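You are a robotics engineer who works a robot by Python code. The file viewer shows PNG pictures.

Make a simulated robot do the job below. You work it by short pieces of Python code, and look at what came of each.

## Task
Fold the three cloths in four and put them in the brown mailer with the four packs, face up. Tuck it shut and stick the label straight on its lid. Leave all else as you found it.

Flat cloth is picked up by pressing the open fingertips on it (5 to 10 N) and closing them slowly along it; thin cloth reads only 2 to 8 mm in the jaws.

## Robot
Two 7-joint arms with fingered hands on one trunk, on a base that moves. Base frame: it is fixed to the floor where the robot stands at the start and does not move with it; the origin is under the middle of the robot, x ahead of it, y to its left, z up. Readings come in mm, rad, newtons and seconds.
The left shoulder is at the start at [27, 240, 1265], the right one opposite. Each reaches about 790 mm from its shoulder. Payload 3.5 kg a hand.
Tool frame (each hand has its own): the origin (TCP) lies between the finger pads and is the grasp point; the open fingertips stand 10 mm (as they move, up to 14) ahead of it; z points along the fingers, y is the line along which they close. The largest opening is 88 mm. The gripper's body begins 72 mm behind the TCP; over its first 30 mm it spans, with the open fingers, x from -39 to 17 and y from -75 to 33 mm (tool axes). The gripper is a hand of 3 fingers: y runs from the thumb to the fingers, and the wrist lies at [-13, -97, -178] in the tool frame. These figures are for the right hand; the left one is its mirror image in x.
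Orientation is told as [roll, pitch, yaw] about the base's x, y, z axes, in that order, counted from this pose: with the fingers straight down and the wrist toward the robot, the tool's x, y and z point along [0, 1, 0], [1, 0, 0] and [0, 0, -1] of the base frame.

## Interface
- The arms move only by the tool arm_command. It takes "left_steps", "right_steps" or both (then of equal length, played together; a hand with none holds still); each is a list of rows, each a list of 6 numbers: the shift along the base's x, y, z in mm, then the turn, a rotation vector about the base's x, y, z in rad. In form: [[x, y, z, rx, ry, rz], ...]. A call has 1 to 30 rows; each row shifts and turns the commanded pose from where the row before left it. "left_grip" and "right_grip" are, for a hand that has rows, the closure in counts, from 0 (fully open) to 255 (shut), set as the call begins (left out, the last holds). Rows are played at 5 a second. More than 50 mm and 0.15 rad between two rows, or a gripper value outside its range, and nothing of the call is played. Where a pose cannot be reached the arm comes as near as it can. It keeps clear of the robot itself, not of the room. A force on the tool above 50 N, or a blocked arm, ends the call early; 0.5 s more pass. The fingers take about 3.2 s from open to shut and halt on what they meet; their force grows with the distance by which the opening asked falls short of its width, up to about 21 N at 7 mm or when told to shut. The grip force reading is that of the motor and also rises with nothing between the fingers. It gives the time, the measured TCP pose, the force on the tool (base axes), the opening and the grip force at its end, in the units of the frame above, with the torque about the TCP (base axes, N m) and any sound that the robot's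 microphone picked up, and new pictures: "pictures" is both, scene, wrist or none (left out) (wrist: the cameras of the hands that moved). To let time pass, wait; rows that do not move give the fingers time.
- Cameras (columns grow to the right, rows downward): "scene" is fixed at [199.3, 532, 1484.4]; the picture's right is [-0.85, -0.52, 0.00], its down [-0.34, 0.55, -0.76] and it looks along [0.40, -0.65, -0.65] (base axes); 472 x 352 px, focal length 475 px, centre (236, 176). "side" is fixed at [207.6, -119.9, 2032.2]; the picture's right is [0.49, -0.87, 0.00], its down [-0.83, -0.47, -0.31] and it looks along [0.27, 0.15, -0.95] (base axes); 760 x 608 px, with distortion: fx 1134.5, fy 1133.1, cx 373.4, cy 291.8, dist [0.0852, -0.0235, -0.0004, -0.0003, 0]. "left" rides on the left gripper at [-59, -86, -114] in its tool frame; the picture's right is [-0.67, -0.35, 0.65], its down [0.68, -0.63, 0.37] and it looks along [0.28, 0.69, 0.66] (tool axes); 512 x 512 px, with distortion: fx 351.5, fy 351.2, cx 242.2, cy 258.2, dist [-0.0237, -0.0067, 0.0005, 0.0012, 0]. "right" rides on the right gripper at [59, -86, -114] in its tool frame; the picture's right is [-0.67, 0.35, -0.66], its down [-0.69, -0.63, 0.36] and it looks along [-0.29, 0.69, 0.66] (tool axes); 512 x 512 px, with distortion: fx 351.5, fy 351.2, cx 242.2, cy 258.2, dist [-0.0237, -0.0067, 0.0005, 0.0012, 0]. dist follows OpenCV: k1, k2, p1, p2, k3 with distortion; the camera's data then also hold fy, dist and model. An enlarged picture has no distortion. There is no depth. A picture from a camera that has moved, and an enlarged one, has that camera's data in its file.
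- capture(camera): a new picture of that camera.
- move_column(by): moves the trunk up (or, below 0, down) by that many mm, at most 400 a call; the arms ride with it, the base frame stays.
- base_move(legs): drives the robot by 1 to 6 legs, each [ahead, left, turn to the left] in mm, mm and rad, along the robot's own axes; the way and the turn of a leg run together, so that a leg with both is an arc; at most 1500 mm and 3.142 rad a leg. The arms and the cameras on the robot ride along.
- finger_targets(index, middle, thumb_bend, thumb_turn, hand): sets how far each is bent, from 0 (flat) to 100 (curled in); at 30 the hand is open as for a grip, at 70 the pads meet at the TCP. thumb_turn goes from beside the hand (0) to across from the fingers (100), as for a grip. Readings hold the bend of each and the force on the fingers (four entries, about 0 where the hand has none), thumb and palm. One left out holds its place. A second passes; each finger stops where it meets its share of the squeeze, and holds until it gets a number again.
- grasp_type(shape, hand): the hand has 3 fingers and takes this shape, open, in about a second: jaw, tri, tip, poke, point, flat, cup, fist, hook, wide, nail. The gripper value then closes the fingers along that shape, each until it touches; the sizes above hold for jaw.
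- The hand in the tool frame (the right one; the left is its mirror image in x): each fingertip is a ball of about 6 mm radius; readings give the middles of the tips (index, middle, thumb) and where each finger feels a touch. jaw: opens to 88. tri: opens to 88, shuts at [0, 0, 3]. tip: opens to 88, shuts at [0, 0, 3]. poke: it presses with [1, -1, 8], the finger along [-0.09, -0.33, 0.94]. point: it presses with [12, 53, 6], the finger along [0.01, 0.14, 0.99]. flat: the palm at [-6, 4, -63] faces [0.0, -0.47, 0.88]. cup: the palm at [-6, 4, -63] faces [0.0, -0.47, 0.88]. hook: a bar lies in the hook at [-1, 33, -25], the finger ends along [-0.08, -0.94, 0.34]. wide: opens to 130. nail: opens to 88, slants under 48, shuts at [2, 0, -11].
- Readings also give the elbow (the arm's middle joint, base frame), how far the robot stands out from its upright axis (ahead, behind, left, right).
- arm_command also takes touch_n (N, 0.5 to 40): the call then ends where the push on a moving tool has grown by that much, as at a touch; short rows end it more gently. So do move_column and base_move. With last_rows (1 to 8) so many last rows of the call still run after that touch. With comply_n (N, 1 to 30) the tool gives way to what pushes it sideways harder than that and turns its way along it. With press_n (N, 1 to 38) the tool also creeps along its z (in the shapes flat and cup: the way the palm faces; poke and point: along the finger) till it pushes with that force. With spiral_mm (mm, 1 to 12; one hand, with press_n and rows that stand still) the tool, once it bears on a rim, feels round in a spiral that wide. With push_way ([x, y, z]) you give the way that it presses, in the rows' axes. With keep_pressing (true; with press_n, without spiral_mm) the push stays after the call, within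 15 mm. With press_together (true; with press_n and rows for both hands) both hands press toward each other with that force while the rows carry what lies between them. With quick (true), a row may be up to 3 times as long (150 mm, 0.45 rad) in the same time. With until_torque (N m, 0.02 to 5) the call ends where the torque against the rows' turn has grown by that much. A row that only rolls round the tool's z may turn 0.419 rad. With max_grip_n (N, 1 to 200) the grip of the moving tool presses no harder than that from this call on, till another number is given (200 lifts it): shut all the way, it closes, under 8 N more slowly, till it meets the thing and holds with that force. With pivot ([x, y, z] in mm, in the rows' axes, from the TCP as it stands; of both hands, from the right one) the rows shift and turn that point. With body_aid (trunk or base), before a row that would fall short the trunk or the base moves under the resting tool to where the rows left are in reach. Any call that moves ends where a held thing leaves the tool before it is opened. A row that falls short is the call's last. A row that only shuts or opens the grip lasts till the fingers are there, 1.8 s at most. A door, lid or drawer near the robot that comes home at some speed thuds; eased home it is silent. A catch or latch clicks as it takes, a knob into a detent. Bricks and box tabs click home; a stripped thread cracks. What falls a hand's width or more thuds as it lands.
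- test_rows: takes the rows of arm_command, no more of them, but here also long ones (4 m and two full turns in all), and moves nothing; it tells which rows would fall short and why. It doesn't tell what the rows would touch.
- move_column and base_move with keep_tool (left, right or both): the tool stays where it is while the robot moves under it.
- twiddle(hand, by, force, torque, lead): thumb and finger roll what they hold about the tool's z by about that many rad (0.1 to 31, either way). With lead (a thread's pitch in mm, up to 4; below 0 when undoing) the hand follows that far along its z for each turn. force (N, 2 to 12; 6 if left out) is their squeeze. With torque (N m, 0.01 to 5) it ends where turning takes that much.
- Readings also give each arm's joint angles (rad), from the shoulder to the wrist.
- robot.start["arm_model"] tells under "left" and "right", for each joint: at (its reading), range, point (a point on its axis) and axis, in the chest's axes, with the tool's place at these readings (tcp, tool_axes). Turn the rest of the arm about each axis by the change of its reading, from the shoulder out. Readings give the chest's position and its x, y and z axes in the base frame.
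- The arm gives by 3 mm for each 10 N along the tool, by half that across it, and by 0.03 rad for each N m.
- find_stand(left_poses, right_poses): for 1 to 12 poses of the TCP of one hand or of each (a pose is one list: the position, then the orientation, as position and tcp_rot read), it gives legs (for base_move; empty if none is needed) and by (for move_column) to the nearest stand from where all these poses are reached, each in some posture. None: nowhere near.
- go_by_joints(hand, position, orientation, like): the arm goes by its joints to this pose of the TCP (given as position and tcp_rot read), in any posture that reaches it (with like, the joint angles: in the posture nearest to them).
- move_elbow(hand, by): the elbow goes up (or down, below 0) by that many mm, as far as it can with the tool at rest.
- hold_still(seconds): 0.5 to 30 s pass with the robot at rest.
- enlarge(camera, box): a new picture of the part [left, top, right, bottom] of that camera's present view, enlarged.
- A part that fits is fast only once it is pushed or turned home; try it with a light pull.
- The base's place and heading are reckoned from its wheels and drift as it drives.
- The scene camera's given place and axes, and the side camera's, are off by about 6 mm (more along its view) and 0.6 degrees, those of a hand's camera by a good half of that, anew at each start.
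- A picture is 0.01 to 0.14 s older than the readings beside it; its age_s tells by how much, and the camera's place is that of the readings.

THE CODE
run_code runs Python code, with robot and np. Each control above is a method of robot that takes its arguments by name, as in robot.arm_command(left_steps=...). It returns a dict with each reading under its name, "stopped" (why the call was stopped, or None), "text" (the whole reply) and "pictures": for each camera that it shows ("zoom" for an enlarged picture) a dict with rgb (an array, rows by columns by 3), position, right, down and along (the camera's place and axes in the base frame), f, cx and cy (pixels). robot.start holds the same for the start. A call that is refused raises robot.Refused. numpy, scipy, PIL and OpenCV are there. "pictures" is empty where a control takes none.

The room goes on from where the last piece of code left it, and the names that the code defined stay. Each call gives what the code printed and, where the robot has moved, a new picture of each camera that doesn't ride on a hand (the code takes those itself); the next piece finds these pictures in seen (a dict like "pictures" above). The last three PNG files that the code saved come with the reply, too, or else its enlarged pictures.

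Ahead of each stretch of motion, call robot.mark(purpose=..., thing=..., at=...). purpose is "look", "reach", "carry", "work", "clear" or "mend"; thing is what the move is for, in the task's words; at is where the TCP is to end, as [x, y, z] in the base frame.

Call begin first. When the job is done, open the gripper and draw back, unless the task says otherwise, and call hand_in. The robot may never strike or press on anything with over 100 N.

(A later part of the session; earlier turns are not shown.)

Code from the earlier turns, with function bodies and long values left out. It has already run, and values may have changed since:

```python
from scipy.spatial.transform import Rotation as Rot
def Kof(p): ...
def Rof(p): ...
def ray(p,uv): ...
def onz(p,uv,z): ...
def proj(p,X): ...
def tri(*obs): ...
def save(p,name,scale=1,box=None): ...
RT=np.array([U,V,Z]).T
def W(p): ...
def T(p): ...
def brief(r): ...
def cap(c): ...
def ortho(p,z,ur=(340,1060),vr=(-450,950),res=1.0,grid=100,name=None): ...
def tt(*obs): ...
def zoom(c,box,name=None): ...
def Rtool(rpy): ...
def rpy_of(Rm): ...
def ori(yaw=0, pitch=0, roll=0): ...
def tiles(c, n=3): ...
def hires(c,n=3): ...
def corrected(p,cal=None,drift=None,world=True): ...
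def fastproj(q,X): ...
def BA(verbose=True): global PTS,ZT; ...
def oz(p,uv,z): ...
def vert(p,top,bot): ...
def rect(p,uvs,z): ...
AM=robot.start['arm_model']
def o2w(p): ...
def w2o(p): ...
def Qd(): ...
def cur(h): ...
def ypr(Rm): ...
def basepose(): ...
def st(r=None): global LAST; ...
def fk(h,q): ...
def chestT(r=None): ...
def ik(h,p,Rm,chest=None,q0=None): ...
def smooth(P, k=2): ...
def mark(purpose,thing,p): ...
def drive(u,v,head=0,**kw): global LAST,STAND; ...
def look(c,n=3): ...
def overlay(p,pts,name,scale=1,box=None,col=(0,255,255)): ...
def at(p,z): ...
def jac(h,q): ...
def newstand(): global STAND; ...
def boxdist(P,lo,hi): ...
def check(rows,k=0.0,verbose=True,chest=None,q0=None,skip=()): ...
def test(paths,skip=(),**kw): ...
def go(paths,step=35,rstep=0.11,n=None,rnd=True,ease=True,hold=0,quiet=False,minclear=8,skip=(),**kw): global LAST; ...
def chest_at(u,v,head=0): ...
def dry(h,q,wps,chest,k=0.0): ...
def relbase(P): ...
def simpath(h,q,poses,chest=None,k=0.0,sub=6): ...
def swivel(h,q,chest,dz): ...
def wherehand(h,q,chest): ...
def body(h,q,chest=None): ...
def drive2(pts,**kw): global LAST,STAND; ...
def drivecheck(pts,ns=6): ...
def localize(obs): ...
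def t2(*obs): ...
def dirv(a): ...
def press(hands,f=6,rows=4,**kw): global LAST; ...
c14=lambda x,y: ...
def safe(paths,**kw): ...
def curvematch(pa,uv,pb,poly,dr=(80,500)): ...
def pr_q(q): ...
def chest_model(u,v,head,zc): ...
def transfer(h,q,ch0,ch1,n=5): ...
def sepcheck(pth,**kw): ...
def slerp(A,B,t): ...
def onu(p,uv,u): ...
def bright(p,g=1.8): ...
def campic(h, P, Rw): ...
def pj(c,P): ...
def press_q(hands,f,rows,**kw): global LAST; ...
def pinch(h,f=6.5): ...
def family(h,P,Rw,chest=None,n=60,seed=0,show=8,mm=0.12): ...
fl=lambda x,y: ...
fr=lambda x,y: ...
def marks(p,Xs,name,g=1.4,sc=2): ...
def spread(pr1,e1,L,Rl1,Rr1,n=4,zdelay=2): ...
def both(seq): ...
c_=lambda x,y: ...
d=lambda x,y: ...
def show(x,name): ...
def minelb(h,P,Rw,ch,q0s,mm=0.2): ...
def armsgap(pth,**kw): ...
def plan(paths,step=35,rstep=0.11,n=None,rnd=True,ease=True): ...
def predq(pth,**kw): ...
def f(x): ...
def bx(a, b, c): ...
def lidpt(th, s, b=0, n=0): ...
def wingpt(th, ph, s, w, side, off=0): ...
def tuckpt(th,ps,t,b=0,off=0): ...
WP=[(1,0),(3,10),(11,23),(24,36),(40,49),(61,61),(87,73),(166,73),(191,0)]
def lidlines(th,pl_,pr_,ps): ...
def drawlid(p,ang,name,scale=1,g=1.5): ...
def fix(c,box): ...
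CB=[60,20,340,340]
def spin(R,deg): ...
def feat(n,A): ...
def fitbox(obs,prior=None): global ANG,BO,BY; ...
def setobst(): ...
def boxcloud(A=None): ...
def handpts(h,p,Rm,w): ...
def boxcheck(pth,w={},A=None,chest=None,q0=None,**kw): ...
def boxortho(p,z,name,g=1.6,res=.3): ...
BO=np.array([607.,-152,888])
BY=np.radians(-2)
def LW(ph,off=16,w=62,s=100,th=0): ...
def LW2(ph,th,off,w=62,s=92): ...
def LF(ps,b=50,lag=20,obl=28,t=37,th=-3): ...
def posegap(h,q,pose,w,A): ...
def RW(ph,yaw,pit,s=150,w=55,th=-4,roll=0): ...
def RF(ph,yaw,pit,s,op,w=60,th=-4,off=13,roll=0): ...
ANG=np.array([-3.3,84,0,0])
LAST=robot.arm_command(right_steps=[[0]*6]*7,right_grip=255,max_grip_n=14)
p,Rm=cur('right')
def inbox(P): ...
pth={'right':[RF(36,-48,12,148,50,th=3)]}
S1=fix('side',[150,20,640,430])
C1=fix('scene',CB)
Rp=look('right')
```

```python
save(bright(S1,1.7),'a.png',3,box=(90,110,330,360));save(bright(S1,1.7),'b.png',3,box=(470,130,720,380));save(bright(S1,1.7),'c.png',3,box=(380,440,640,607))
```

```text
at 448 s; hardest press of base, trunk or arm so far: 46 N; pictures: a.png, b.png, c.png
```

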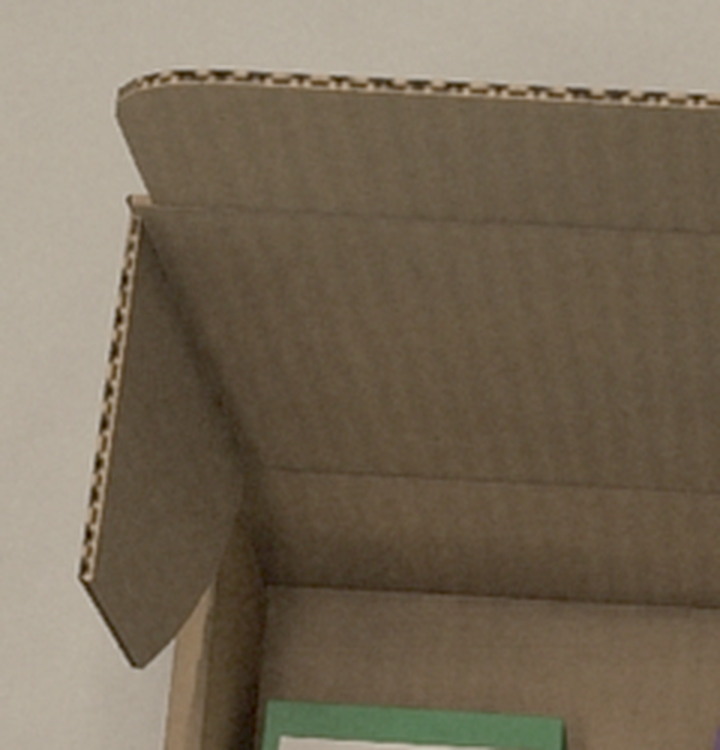

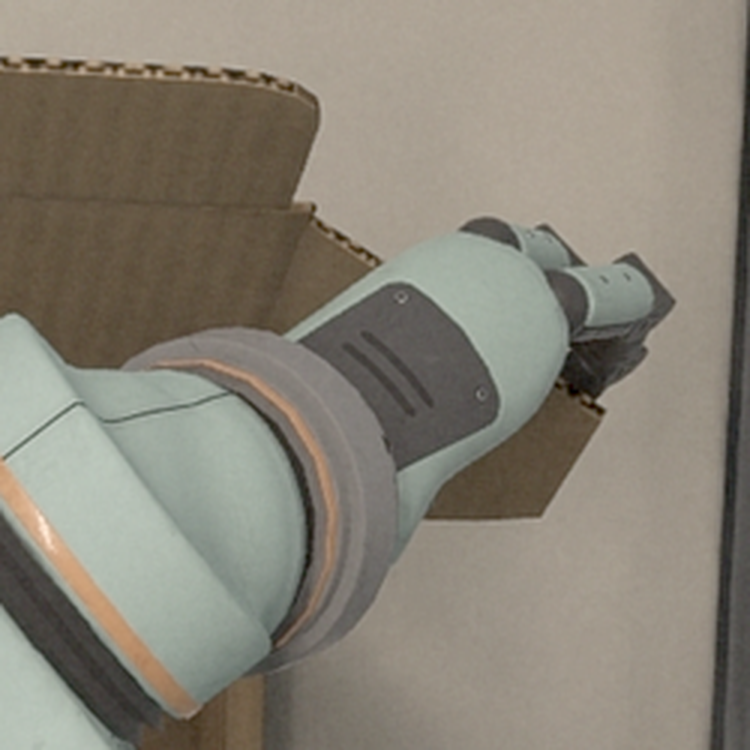

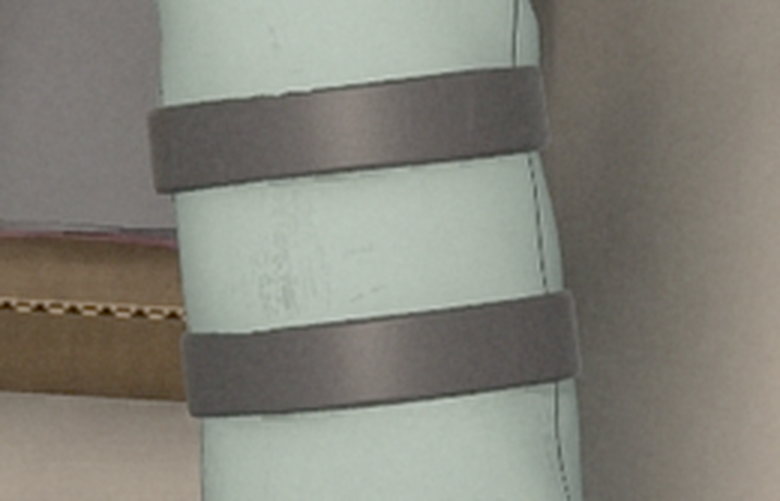

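```python
f1=lambda x,y:(90+x/3-.5,110+y/3-.5);f2=lambda x,y:(470+x/3-.5,130+y/3-.5)
obs=[(S1,'cL',f1(156,205)),(S1,'wLt',f1(87,578)),(S1,'wLb',f1(137,666)),(S1,'cR',f2(293,205)),(S1,'wRt',f2(603,410)),(S1,'wRb',f2(541,517)),
(C1,'iBR',(379/2-.5,336/2-.5)),(C1,'iFR',(598/2-.5,347/2-.5)),(C1,'bBL',(298/2-.5,673/2-.5)),(C1,'wLt',(404/2-.5,453/2-.5))]
fitbox(obs,prior=[6,84,25,1])
drawlid(S1,ANG,'a.png');drawlid(C1,ANG,'b.png',2);drawlid(Rp,ANG,'c.png',.5)
```

```text
box [ 615.7 -140.8    2.1] lid,wL,wR,tuck [ 6.6 83.6 26.4  1. ] res mm [1.1 0.7 0.5 0.8 2.  1.3 3.3 2.5 3.4 0.7]
at 448 s; hardest press of base, trunk or arm so far: 46 N; pictures: a.png, b.png, c.png
```

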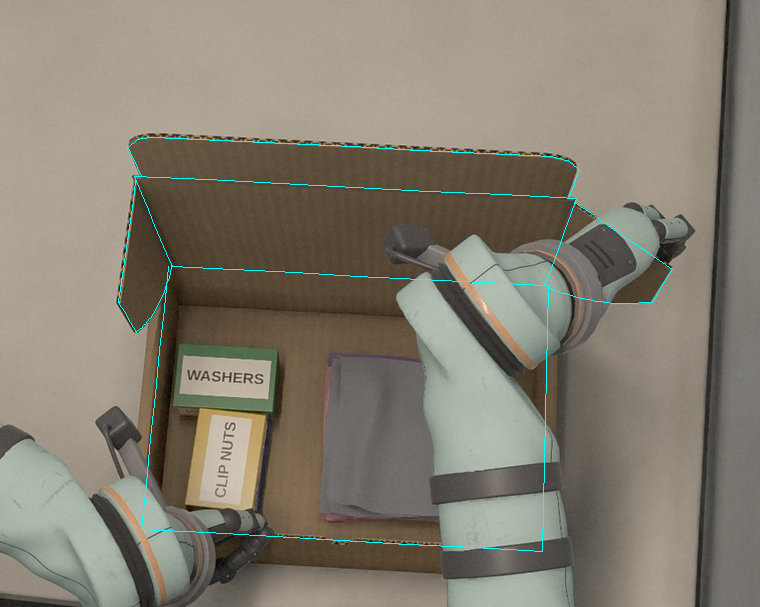

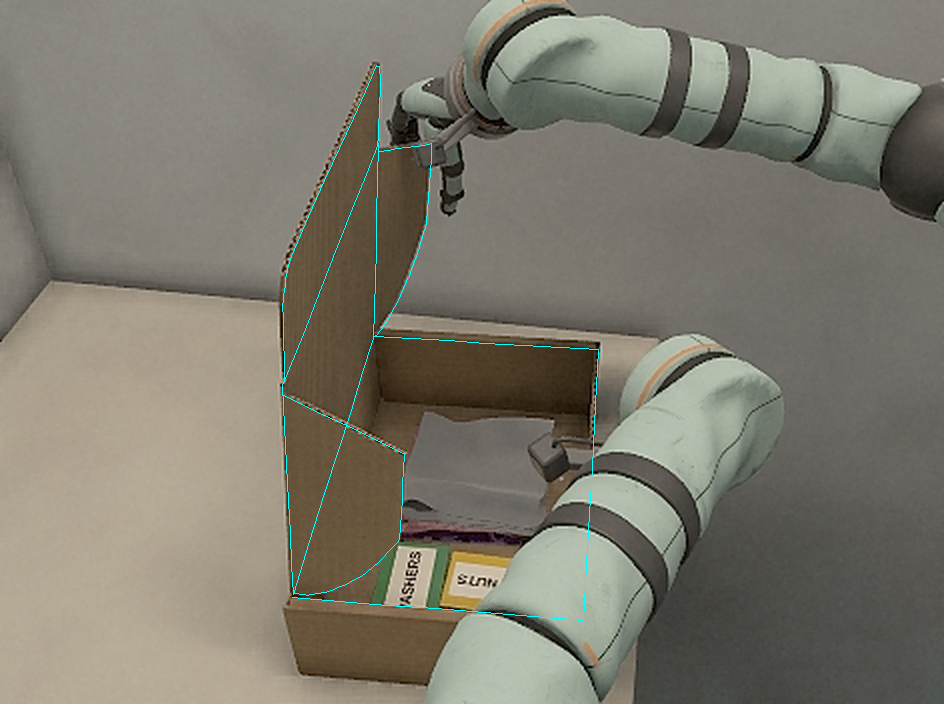

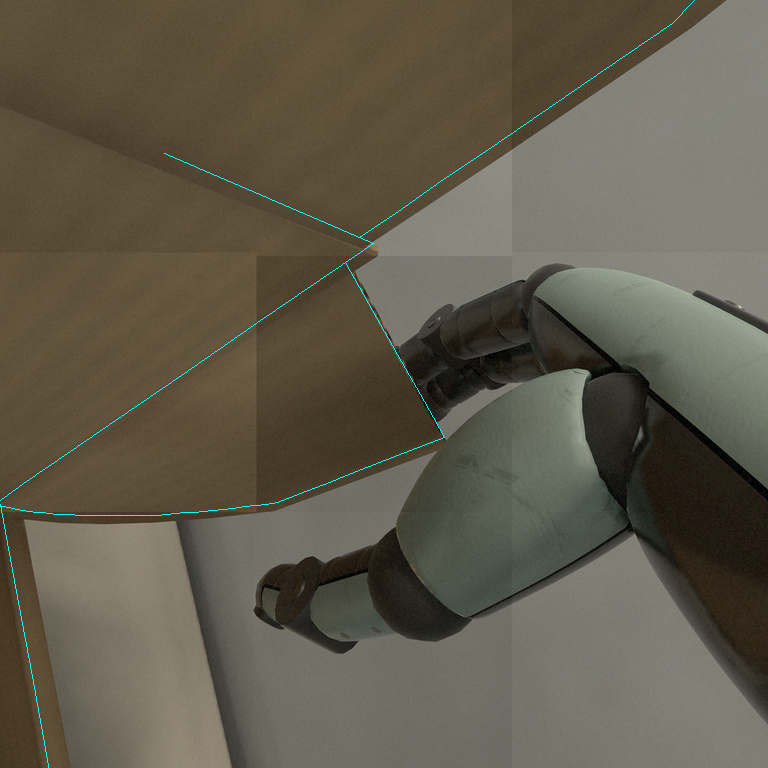

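```python
def tipw(ps,op,th):
    P=ps[0]+RT.T@ps[1]@[-1.5,op/2+6.5,3];a,b,c=inbox(P);t=np.radians(th)
    s=-a*np.sin(t)+c*np.cos(t);n=-a*np.cos(t)-c*np.sin(t);y=-b-137.5
    r=np.hypot(n,y);return round(s),round(np.sqrt(r*r-64)),round(np.degrees(np.arctan2(n,y)+np.arcsin(8/r)))
print('now',tipw(cur('right'),50,6.6))
WPS=[RF(52,-38,18,142,50,th=6,off=11),RF(72,-26,26,134,50,th=5,off=13),RF(92,-12,38,122,50,th=1,off=15),RF(115,0,52,105,50),RF(140,6,60,95,50,th=-7,off=11),RF(165,10,62,92,50,th=-10,off=10)]
q=LAST['right_joint angles']
o=simpath('right',q,WPS)
for i,ps in enumerate(WPS):
    th=[8,6,2,-4,-7,-10][i];s,w,ph=tipw(ps,50,th)
    print(ps[0].round(),[tipw(ps,50,t) for t in (th-4,th,th+4)],posegap('right',o[6*i+5][0],ps,50,[th,84,ph,1]),round(o[6*i+5][2],1))
dry('right',q,WPS,chestT())
```

```text
now (150, 57, 26)
[ 544. -306. 1018.] [(140, 64, 52), (143, 57, 46), (145, 52, 38)] ({'panel': (34, 'prox'), 'wR': (-1, 'dip')}, (127, 'fore', 'fore')) 0.0
[ 531. -297. 1006.] [(131, 67, 70), (135, 59, 66), (138, 51, 62)] ({'wR': (-5, 'dip')}, (104, 'cam', 'fore')) 0.0
[ 533. -286.  992.] [(119, 68, 86), (123, 59, 85), (127, 51, 84)] ({'wR': (-4, 'dip')}, (96, 'cam', 'wrist')) 0.0
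[ 546. -265.  974.] [(101, 68, 108), (105, 61, 110), (109, 54, 113)] ({'wR': (-6, 'dip')}, (108, 'cam', 'wrist')) 0.0
[ 566. -241.  962.] [(91, 66, 133), (95, 60, 137), (98, 55, 142)] ({'wR': (0, 'tip'), 'walls': (29, 'cam')}, (111, 'cam', 'palm')) 0.2
[ 592. -225.  957.] [(90, 63, 158), (92, 60, 163), (94, 58, 169)] ({'panel': (17, 'tip'), 'wR': (1, 'tip'), 'walls': (19, 'cam')}, (118, 'cam', 'palm')) 0.1
  right {} elbows [[140.0, -269.0, 1112.0], [94.0, -277.0, 1107.0], [62.0, -275.0, 1085.0], [61.0, -252.0, 1024.0], [83.0, -230.0, 990.0], [114.0, -224.0, 988.0]] err 0.3 lim {}
at 448 s; hardest press of base, trunk or arm so far: 46 N; pictures: none, as the robot has not moved
```

```python
mark('work','right wing of the mailer lid',WPS[2][0])
go({'right':WPS[:3]},step=14,rstep=.08,skip=('box',))
S1=fix('side',[150,20,640,430]);C1=fix('scene',CB)
A=[4,84,84,1]
drawlid(S1,A,'a.png');drawlid(C1,A,'b.png',2)
Rp=look('right');drawlid(Rp,A,'c.png',.5)
```

```text
t 450.9 stopped None base [ 81.9 267.  -21. ] chest [  92.7  259.9 1160.6] bow 7.3 out [660.0, 250.0, 310.0, 580.0] trunk [-237.0, 217.0]
  left [417.7 -85.8 887.5] ypr [130.1 -55.    0.2] F [ 0.3  4.8 11.8] w 1.7 gf 2.7 ff [2.7, 11.9, 0.0, 0.0, 0.0, 0.0] elb [ 436.8  251.7 1088. ] q [1.5, -0.05, -1.3, 1.28, 1.5, -1.68, -1.5]
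  right [ 532.8 -288.5  996.3] ypr [-13.   37.7   1.3] F [  9.1 -14.7  12.6] w 52.8 gf 0.0 ff [18.4, 0.1, 0.0, 0.0, 0.0, 0.0] elb [  60.  -273.1 1090. ] q [0.61, 1.29, -0.52, 1.78, 0.55, -0.5, 1.11]
  >> right joints allow a turn about the tool's z of: [2.094, -5.061] | hardest press of base, trunk or arm so far: 46 N | stops so far: 2
at 451 s; hardest press of base, trunk or arm so far: 46 N; pictures: scene, side, a.png, b.png, c.png
```

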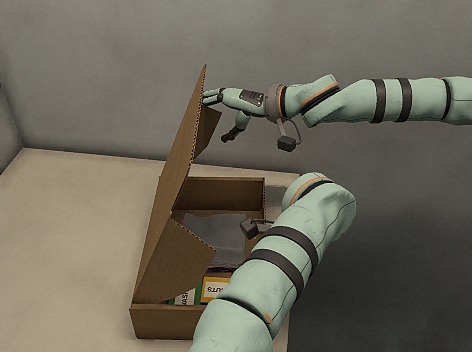

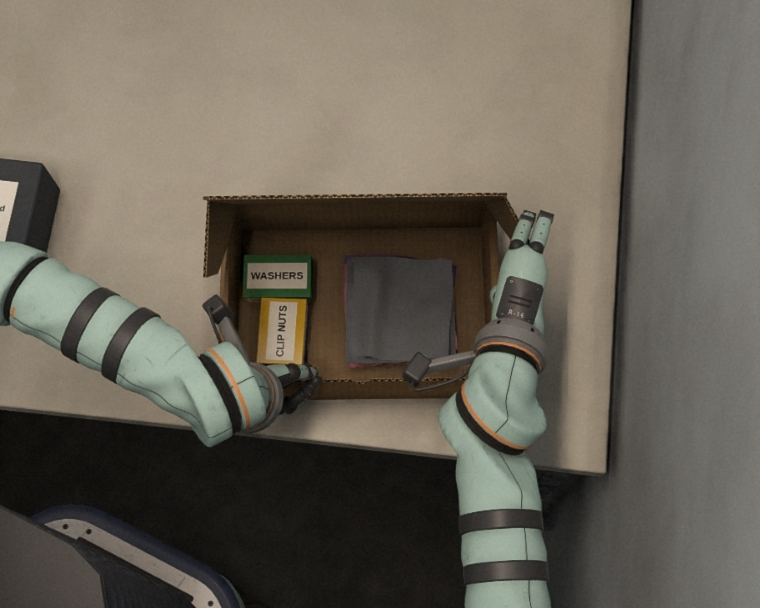

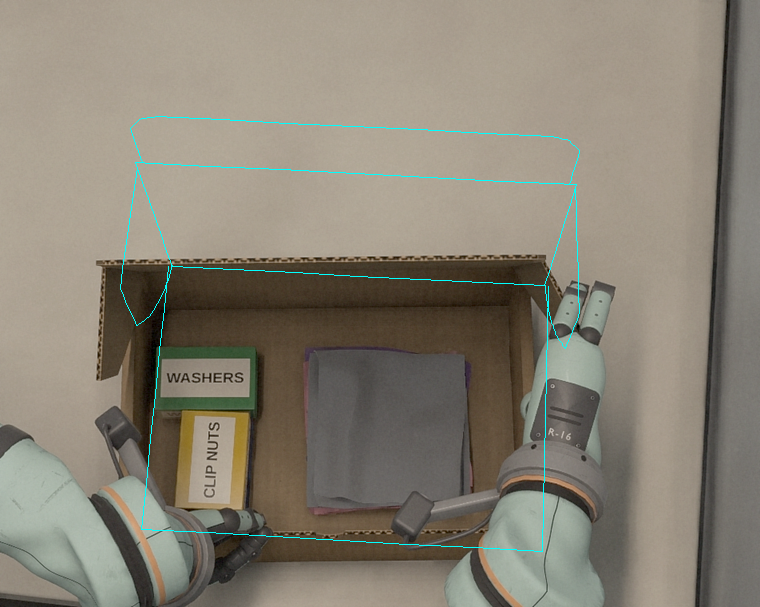

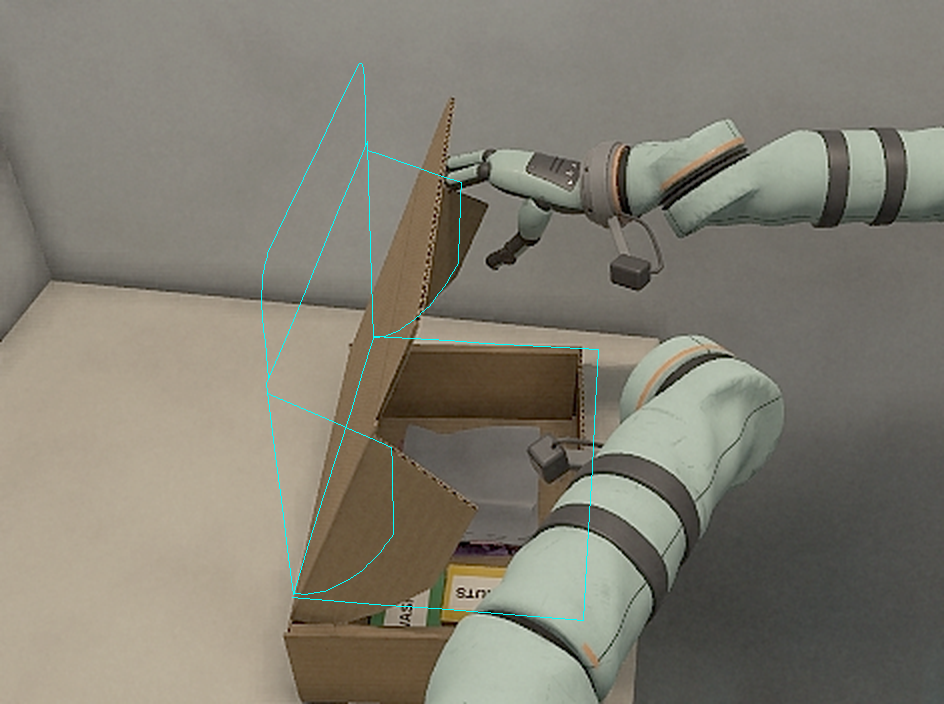

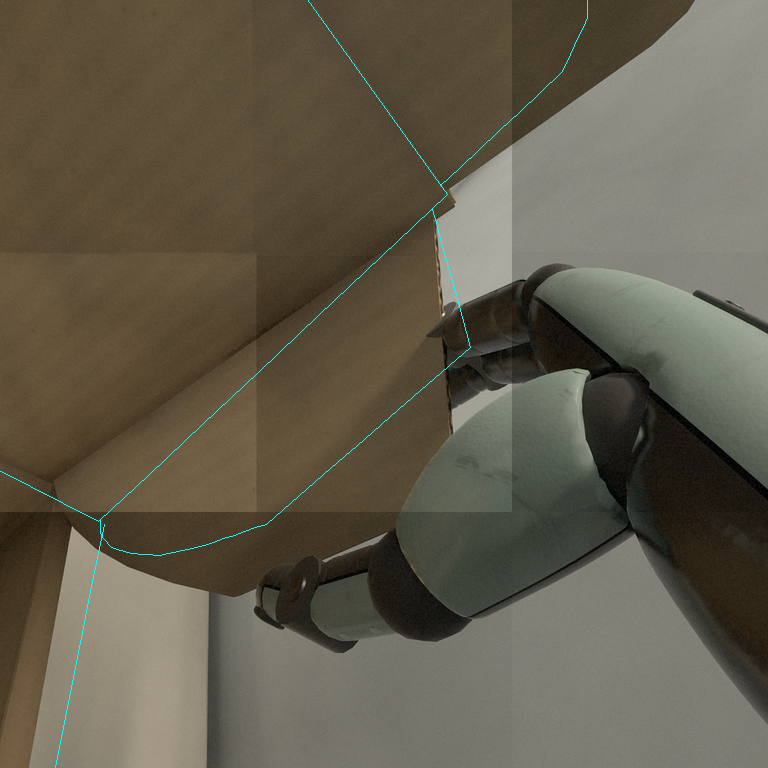

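```python
print(LAST['right_touch'],LAST['right_fingertips'],LAST['right_moment'])
save(bright(S1,1.7),'a.png',3,box=(80,230,330,480));save(bright(S1,1.7),'b.png',3,box=(470,230,720,480));save(bright(Rp,1.5),'c.png',.67)
```

```text
[[9.5, 36.1, -32.3], None, None] [[4.8, 34.2, 2.7], [-9.0, 31.7, 2.7], [-0.3, -32.3, 3.1]] [0.52, 0.7, 0.01]
at 451 s; hardest press of base, trunk or arm so far: 46 N; pictures: a.png, b.png, c.png
```

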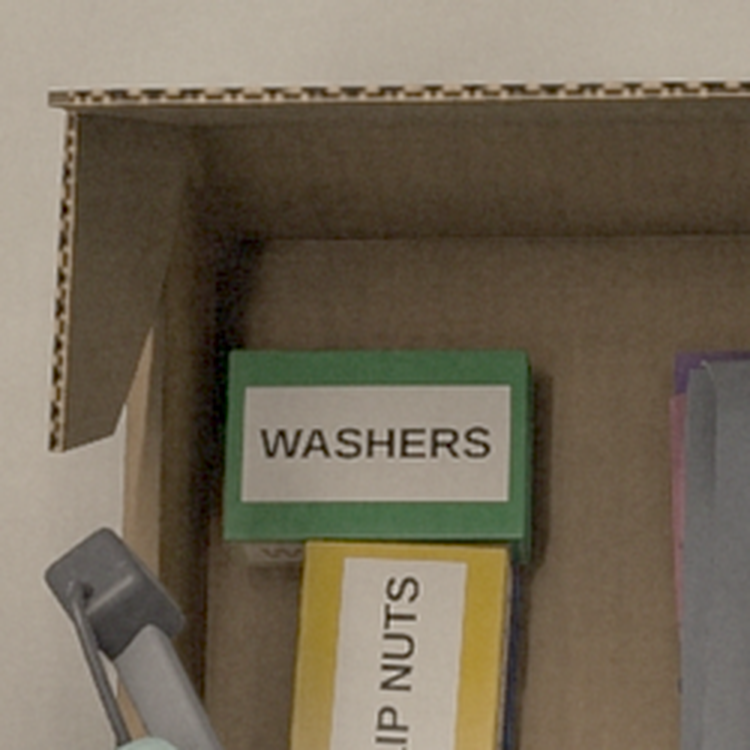

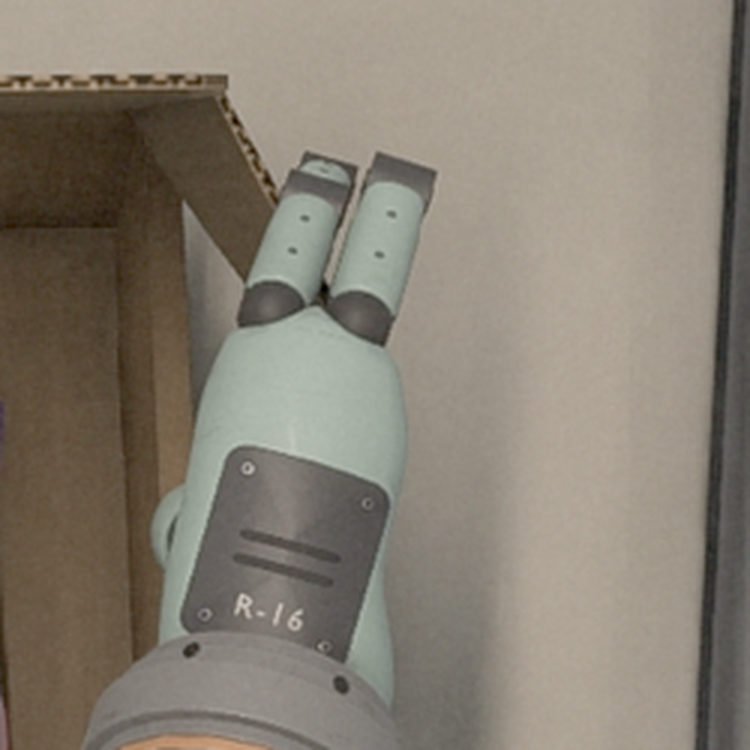

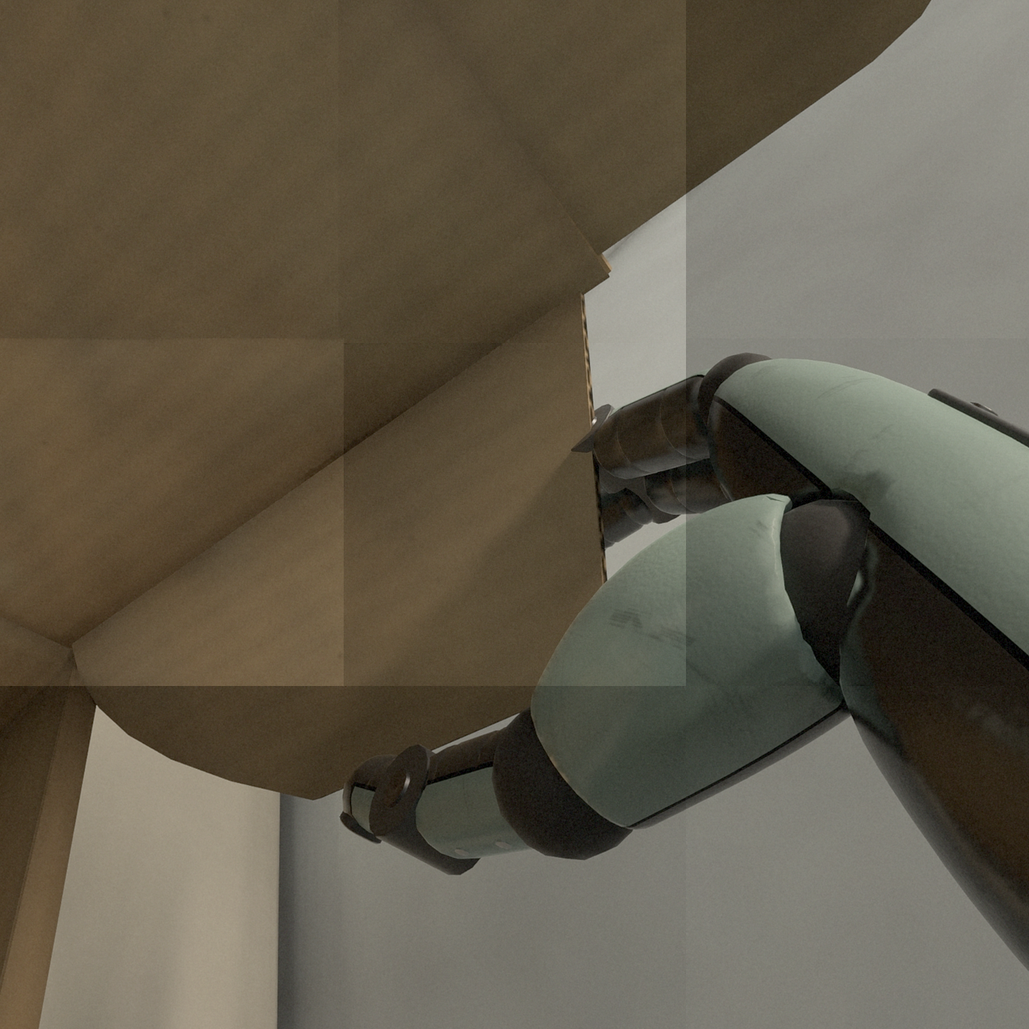

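```python
f1=lambda x,y:(80+x/3-.5,230+y/3-.5);f2=lambda x,y:(470+x/3-.5,230+y/3-.5);f3=lambda x,y:(x/.67-.5,y/.67-.5)
obs=[(S1,'wLt',f1(58,450)),(S1,'wLb',f1(115,432)),
(C1,'iFR',(581/2-.5,350/2-.5)),(C1,'bBL',(300/2-.5,700/2-.5)),(C1,'wLt',(477/2-.5,508/2-.5)),(C1,'wRt',(487/2-.5,204/2-.5)),(C1,'cL',(376/2-.5,436/2-.5)),
(Rp,'iBR',f3(75,648)),(Rp,'wRb',f3(315,799)),(Rp,'cR',f3(602,252))]
fitbox(obs,prior=[22,84,55,1])
drawlid(S1,ANG,'a.png');drawlid(C1,ANG,'b.png',2);drawlid(Rp,ANG,'c.png',.5)
```

```text
box [ 619.4 -118.4    5.8] lid,wL,wR,tuck [21.9 85.  59.1  1. ] res mm [0.6 0.3 5.3 2.7 0.4 2.6 6.7 3.3 4.8 3.2]
at 451 s; hardest press of base, trunk or arm so far: 46 N; pictures: a.png, b.png, c.png
```

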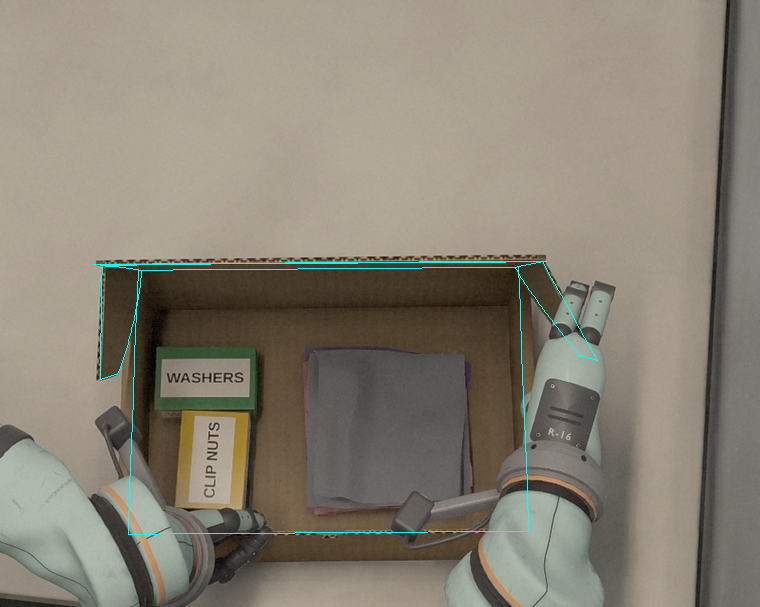

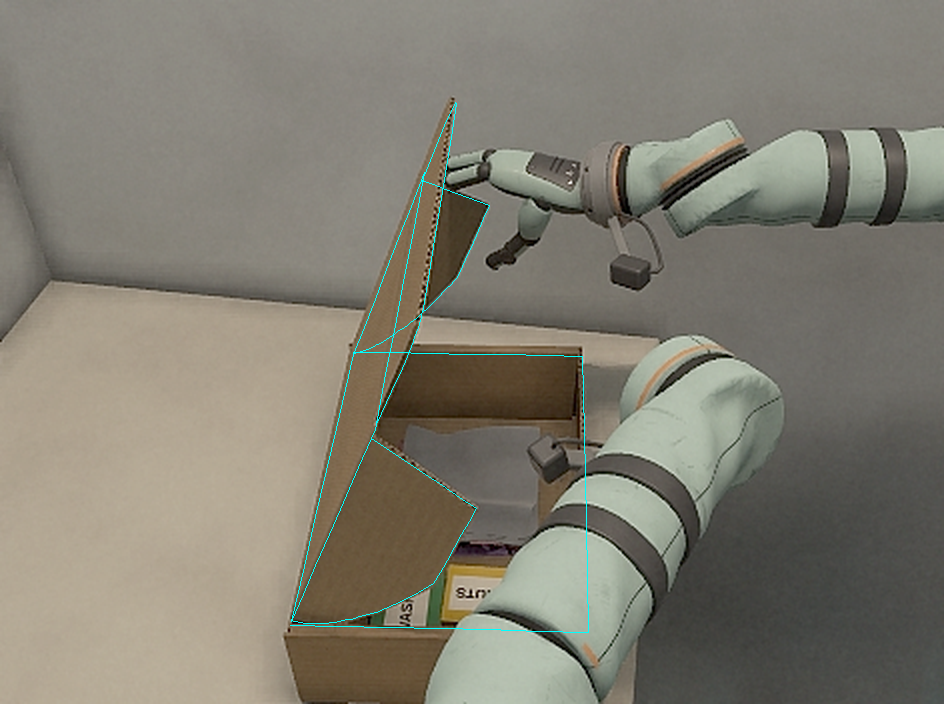

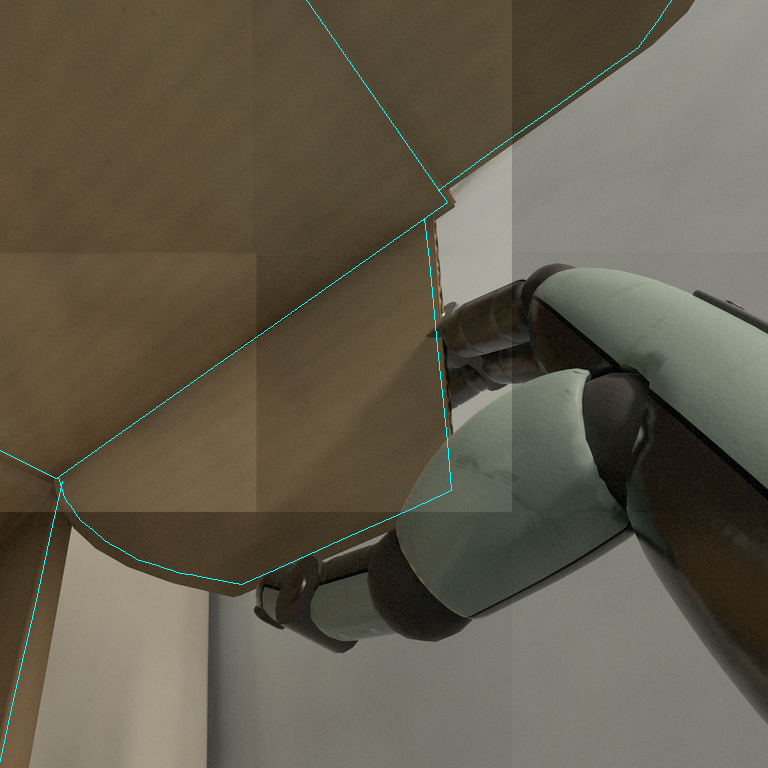

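```python
print(WP)
def RH(psi,dl,tilt=0):
    ps,d=np.radians([psi,dl]);z=np.array([np.cos(d)*np.cos(ps),np.cos(d)*np.sin(ps),-np.sin(d)]);y=np.array([np.sin(ps),-np.cos(ps),0]);x=np.cross(y,z)
    return RT@np.c_[x,y,z]@Rot.from_euler('z',np.radians(tilt)).as_matrix()
def RHp(ph,psi,dl,s,op=50,w=58,th=0,off=8.5):
    R_=RH(psi,dl);return (wingpt(th,ph,s,w,-1,off)-RT.T@R_@[-1.5,op/2+6.5,3],R_)
def densehand(h,p,Rm,w):
    S=handpts(h,p,Rm,w);o=[]
    for ch in (S[0:5],S[5:10],S[10:14]):
        for a,b in zip(ch[:-1],ch[1:]):
            for t in np.linspace(0,1,5)[:-1]: o.append((a[0]*(1-t)+b[0]*t,a[1]*(1-t)+b[1]*t,a[2]+'+%.2f'%t))
        o.append(ch[-1])
    return o
wsf=lambda s:np.interp(s,[p[0] for p in WP],[p[1] for p in WP])
SW=np.array([(s,wsf(s)*f) for s in np.r_[np.arange(5,191,3),87,166] for f in np.linspace(0,1,25)])
def wingcloud(th,ph,side=-1):
    t,p=np.radians([th,ph]);s,w=SW.T;b=side*(137.5+w*np.cos(p));n=w*np.sin(p)
    return BO+Rot.from_euler('z',BY).apply(np.c_[-s*np.sin(t)-n*np.cos(t),b,s*np.cos(t)-n*np.sin(t)])
def wingcontact(ps,op,th,ph0):
    H=densehand('right',ps[0],ps[1],op);P=np.array([h[0] for h in H]);r=np.array([h[1] for h in H])
    for k,ph in enumerate(np.arange(ph0,10,-1.)):
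        D=np.linalg.norm(wingcloud(th,ph)[:,None]-P[None],axis=2)-r-1.5;i,j=np.unravel_index(D.argmin(),D.shape)
        if D[i,j]<0: return ('!' if k==0 else '')+'%d %s s%d w%d'%(ph,H[j][2],*SW[i])
    return 'free'
print('now',[wingcontact(cur('right'),52,t,72) for t in (14,18,22)])
WPS=[RHp(55,36,48,140,th=12),RHp(70,42,38,122,th=10),RHp(92,48,32,108,th=4),RHp(118,52,30,100,th=-3),RHp(142,50,30,98,th=-7),RHp(165,45,30,98,th=-10)]
c0=cur('right');mid=((c0[0]+WPS[0][0])/2,slerp(c0[1],WPS[0][1],.5))
q=LAST['right_joint angles'];o=simpath('right',q,[mid]+WPS)
for i,(ps,th,ph) in enumerate(zip([mid]+WPS,[16,12,10,4,-3,-7,-10],[60,55,70,92,118,142,165])):
    print(ps[0].round(),ypr(ps[1]),[wingcontact(ps,50,t,min(ph+22,178)) for t in (th-5,th,th+5)],posegap('right',o[6*i+5][0],ps,50,[th,84,ph,1]),round(o[6*i+5][2],1))
dry('right',q,[mid]+WPS,chestT())
```

```text
[(1, 0), (3, 10), (11, 23), (24, 36), (40, 49), (61, 61), (87, 73), (166, 73), (191, 0)]
now ['!72 dip+0.75 s173 w50', '!72 pip+0.00 s179 w35', '69 pip+0.25 s182 w26']
[ 540. -283. 1008.] [-38.4  22.1  26.6] ['60 tip+0.00 s143 w54', '52 tip+0.00 s146 w45', '39 tip+0.00 s146 w51'] ({'wR': (7, 'dip')}, (119, 'cam', 'fore')) 0.3
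[ 548. -277. 1019.] [-54.  -0.  42.] ['60 tip+0.00 s131 w73', '55 tip+0.00 s137 w63', '48 tip+0.00 s140 w54'] ({'wR': (1, 'tip')}, (163, 'fore', 'fore')) 0.2
[ 542. -268. 1002.] [-48.  -0.  52.] ['73 tip+0.00 s122 w63', '70 tip+0.00 s128 w51', '65 tip+0.00 s131 w42'] ({'wR': (2, 'tip')}, (163, 'cam', 'fore')) 0.0
[ 544. -248.  995.] [-42.  -0.  58.] ['93 tip+0.00 s110 w63', '94 tip+0.00 s113 w54', '95 tip+0.00 s119 w45'] ({'wR': (2, 'tip')}, (158, 'cam', 'fore')) 0.1
[ 556. -223.  994.] [-38.  -0.  60.] ['116 tip+0.00 s101 w66', '120 tip+0.00 s107 w57', '126 tip+0.00 s110 w48'] ({'wR': (-2, 'tip')}, (148, 'cam', 'fore')) 0.1
[ 574. -199.  993.] [-40.  -0.  60.] ['137 tip+0.00 s101 w63', '144 tip+0.00 s104 w57', '152 tip+0.00 s107 w51'] ({'panel': (33, 'tip'), 'wR': (-2, 'tip')}, (132, 'cam', 'fore')) 0.1
[ 598. -181.  991.] [-45.  -0.  60.] ['158 tip+0.00 s104 w63', '166 tip+0.00 s104 w60', '175 tip+0.00 s107 w57'] ({'panel': (15, 'tip'), 'wR': (-2, 'tip')}, (110, 'fore', 'fore')) 0.3
  right {} elbows [[82.0, -277.0, 1098.0], [102.0, -276.0, 1106.0], [81.0, -274.0, 1085.0], [81.0, -269.0, 1067.0], [95.0, -263.0, 1056.0], [110.0, -260.0, 1054.0], [132.0, -247.0, 1036.0]] err 0.3 lim {}
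at 451 s; hardest press of base, trunk or arm so far: 46 N; pictures: none, as the robot has not moved
```

```python
P1=RHp(54,36,46,136,th=9,w=52);mid=((c0[0]+P1[0])/2+[0,-4,3],slerp(c0[1],P1[1],.5))
print(P1[0].round(),[wingcontact(P1,50,t,80) for t in (3,6,9,12,16)])
mark('mend','right wing of the mailer lid',P1[0])
go({'right':[mid,P1]},step=12,rstep=.11,skip=('box',))
S1=fix('side',[150,20,640,430]);C1=fix('scene',CB)
A=[9,84,54,1]
drawlid(S1,A,'a.png');drawlid(C1,A,'b.png',2)
Rp=look('right');drawlid(Rp,A,'c.png',.5);print(LAST.get('right_touch'))
```

```text
[ 560. -273. 1020.] ['60 tip+0.00 s137 w57', '57 tip+0.00 s128 w63', '54 tip+0.00 s131 w57', '49 tip+0.00 s134 w51', '42 tip+0.00 s137 w48']
t 453.5 stopped None base [ 81.9 267.1 -21. ] chest [  92.9  260.9 1159.8] bow 7.4 out [680.0, 250.0, 310.0, 560.0] trunk [-237.0, 217.0]
  left [417.6 -85.9 887.7] ypr [130.1 -55.1   0.3] F [ 0.1  3.2 11.2] w 1.7 gf 3.1 ff [2.2, 12.1, 0.0, 0.0, 0.0, 0.1] elb [ 436.4  250.7 1088. ] q [1.5, -0.05, -1.3, 1.28, 1.5, -1.68, -1.5]
  right [ 559.2 -271.  1016.5] ypr [-53.5   1.   43.5] F [ 2.8 -0.3 -1.4] w 53.1 gf 0.1 ff [0.1, 1.8, 0.0, 0.0, 0.1, 0.1] elb [ 107.4 -271.4 1102. ] q [0.83, 1.22, -0.55, 1.64, 1.25, -0.94, 1.68]
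  >> right joints allow a turn about the tool's z of: [1.745, -0.349] | hardest press of base, trunk or arm so far: 46 N | stops so far: 2
[None, [-10.9, 28.0, 3.0], None]
at 454 s; hardest press of base, trunk or arm so far: 46 N; pictures: scene, side, a.png, b.png, c.png
```

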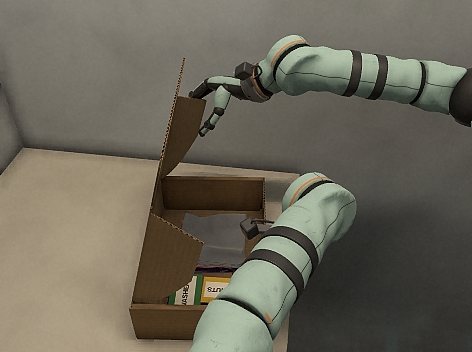

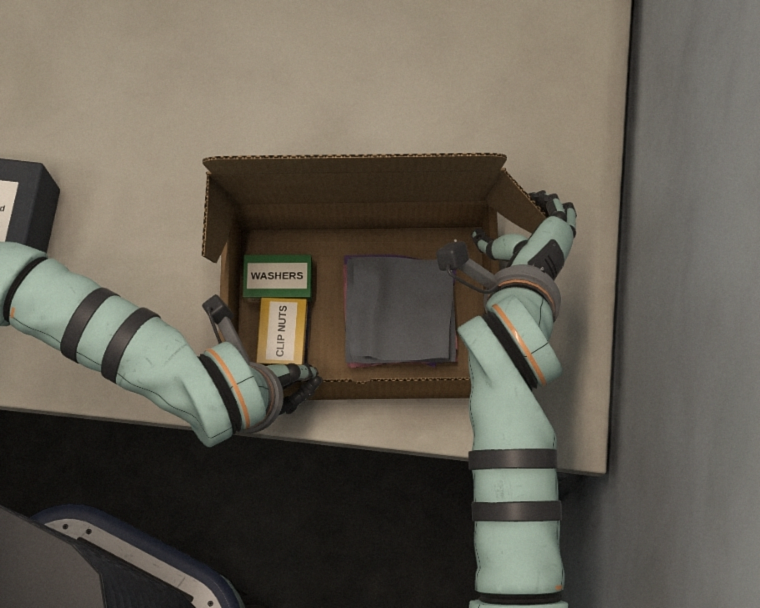

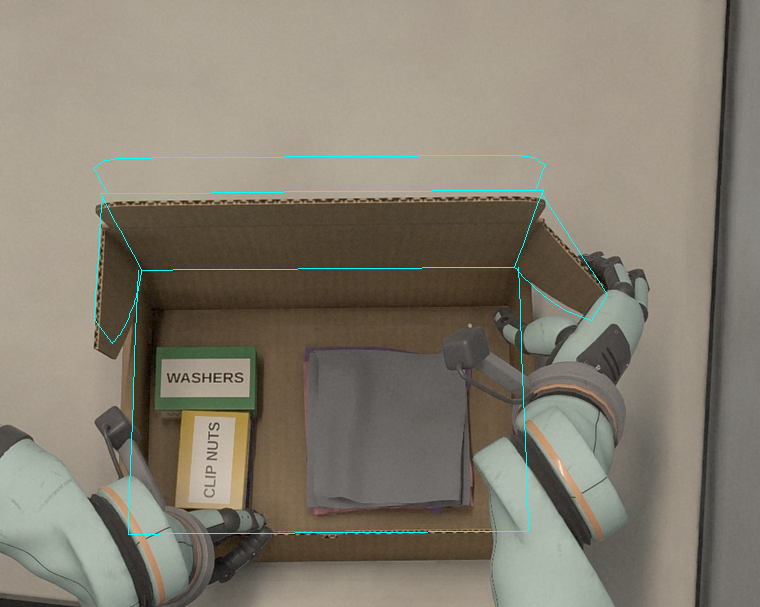

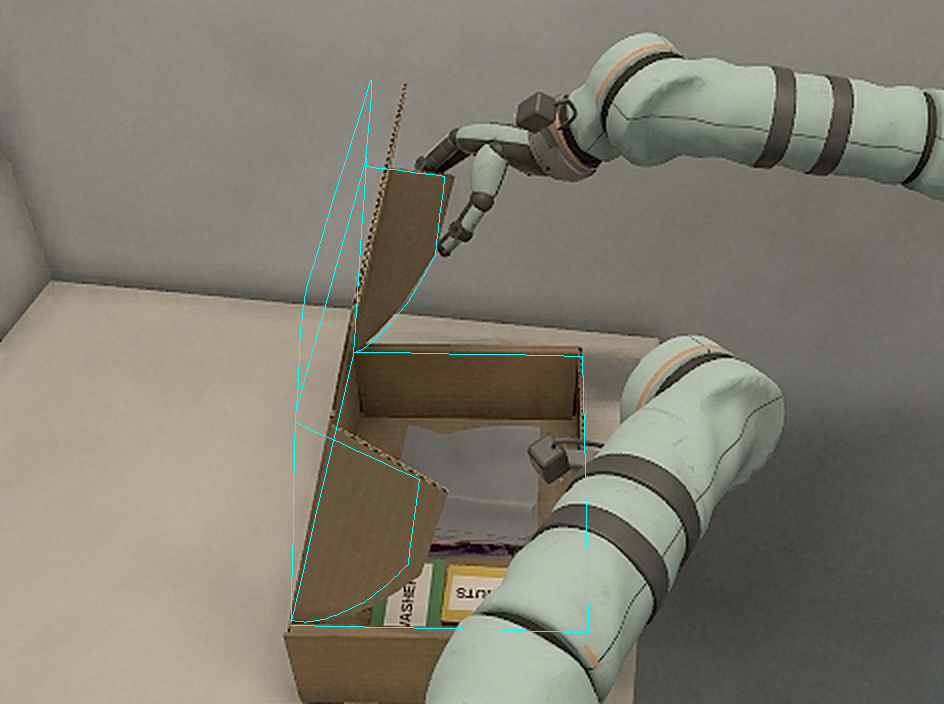

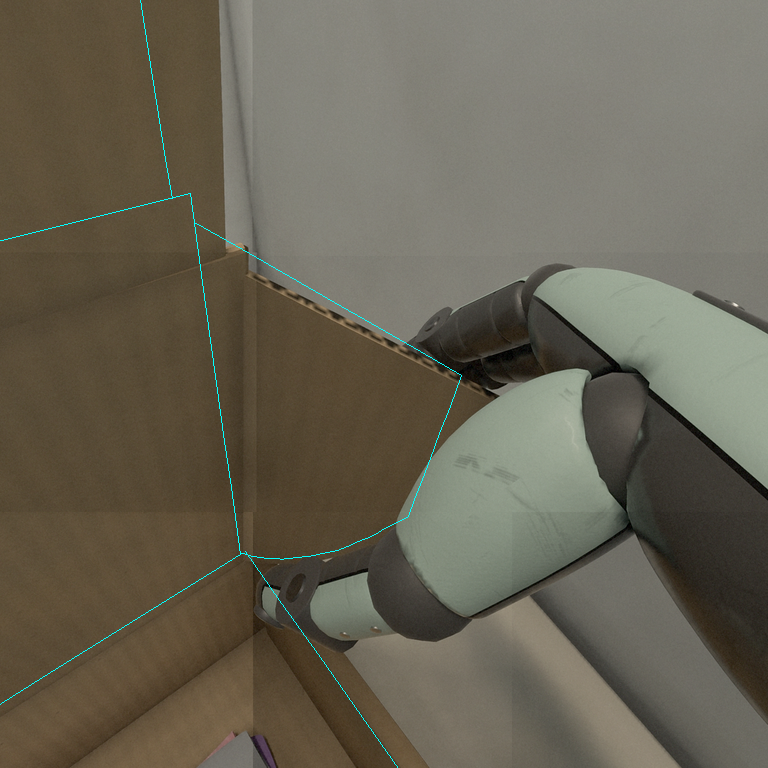

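```python
h2=lambda x,y:(x/2-.5,y/2-.5);f3=lambda x,y:(x/.5-.5,y/.5-.5)
obs=[(S1,'wLt',(96,348)),(S1,'wLb',(113,358)),(S1,'cL',(106,225)),(S1,'cR',(539,219)),(S1,'iFR',(525,531)),
(C1,'iFR',h2(581,350)),(C1,'iBR',h2(356,346)),(C1,'bBL',h2(300,700)),(C1,'wLt',h2(447,490)),(C1,'wRt',h2(453,177)),(C1,'cL',h2(334,420)),
(Rp,'iBR',f3(252,555)),(Rp,'cR',f3(228,255))]
fitbox(obs,prior=[14,84,46,1])
drawlid(S1,ANG,'a.png');drawlid(C1,ANG,'b.png',2);drawlid(Rp,ANG,'c.png',.5)
print('now',[wingcontact(cur('right'),52,t,72) for t in (12,14,16)])
WPS=[RHp(70,42,38,122,th=14,w=56),RHp(92,48,32,108,th=9,w=56),RHp(118,52,30,100,th=4),RHp(142,50,30,98,th=0),RHp(163,45,30,98,th=-3)]
q=LAST['right_joint angles'];o=simpath('right',q,WPS)
for i,(ps,th,ph) in enumerate(zip(WPS,[14,9,4,0,-3],[70,92,118,142,163])):
    print(ps[0].round(),ypr(ps[1]),[wingcontact(ps,50,t,min(ph+22,178)) for t in (th-5,th,th+5)],posegap('right',o[6*i+5][0],ps,50,[th,84,ph,1]),round(o[6*i+5][2],1),o[6*i+5][0].round(2))
dry('right',q,WPS,chestT());print(AM['right']['range'])
```

```text
box [ 619.4 -119.8    5.5] lid,wL,wR,tuck [15.  83.6 41.   1. ] res mm [0.8 1.1 1.8 3.1 3.  5.  4.5 1.3 1.4 1.7 4.4 2.3 1.5]
now ['52 tip+0.00 s131 w51', '48 tip+0.00 s131 w48', '44 tip+0.00 s134 w45']
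[ 536. -269.  997.] [-48.  -0.  52.] ['73 tip+0.00 s122 w60', '70 tip+0.00 s128 w51', '64 tip+0.00 s131 w39'] ({'wR': (2, 'tip')}, (161, 'cam', 'fore')) 0.0 [ 0.7  1.3 -0.5  1.6  1.4 -0.7  1.4]
[ 537. -250.  989.] [-42.  -0.  58.] ['93 tip+0.00 s110 w60', '94 tip+0.00 s113 w51', '95 tip+0.00 s119 w42'] ({'wR': (0, 'tip')}, (157, 'cam', 'fore')) 0.2 [ 0.6  1.2 -0.5  1.6  1.7 -0.6  1.1]
[ 543. -225.  987.] [-38.  -0.  60.] ['117 tip+0.00 s101 w63', '121 tip+0.00 s107 w57', '127 tip+0.00 s110 w48'] ({'wR': (-1, 'tip')}, (144, 'cam', 'fore')) 0.1 [ 0.6  1.1 -0.4  1.6  1.8 -0.6  1. ]
[ 561. -202.  989.] [-40.  -0.  60.] ['138 tip+0.00 s101 w63', '145 tip+0.00 s104 w57', '153 tip+0.00 s107 w51'] ({'panel': (32, 'tip'), 'wR': (-3, 'tip')}, (127, 'cam', 'fore')) 0.2 [ 0.7  1.1 -0.5  1.6  1.5 -0.6  1.2]
[ 584. -185.  990.] [-45.  -0.  60.] ['157 tip+0.00 s101 w63', '165 tip+0.00 s104 w57', '174 tip+0.00 s107 w57'] ({'panel': (16, 'tip'), 'wR': (-2, 'tip')}, (114, 'fore', 'fore')) 0.0 [ 0.7  1.  -0.5  1.7  1.1 -0.7  1.6]
  right {} elbows [[75.0, -274.0, 1089.0], [74.0, -269.0, 1070.0], [82.0, -265.0, 1058.0], [97.0, -263.0, 1059.0], [117.0, -252.0, 1041.0]] err 0.2 lim {}
[[-1.15192, 2.96706], [-0.40143, 2.56563], [-2.56563, 2.56563], [0.03491, 2.51327], [-2.86234, 2.86234], [-2.86234, 2.86234], [-3.00197, 3.00197]]
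at 454 s; hardest press of base, trunk or arm so far: 46 N; pictures: a.png, b.png, c.png
```

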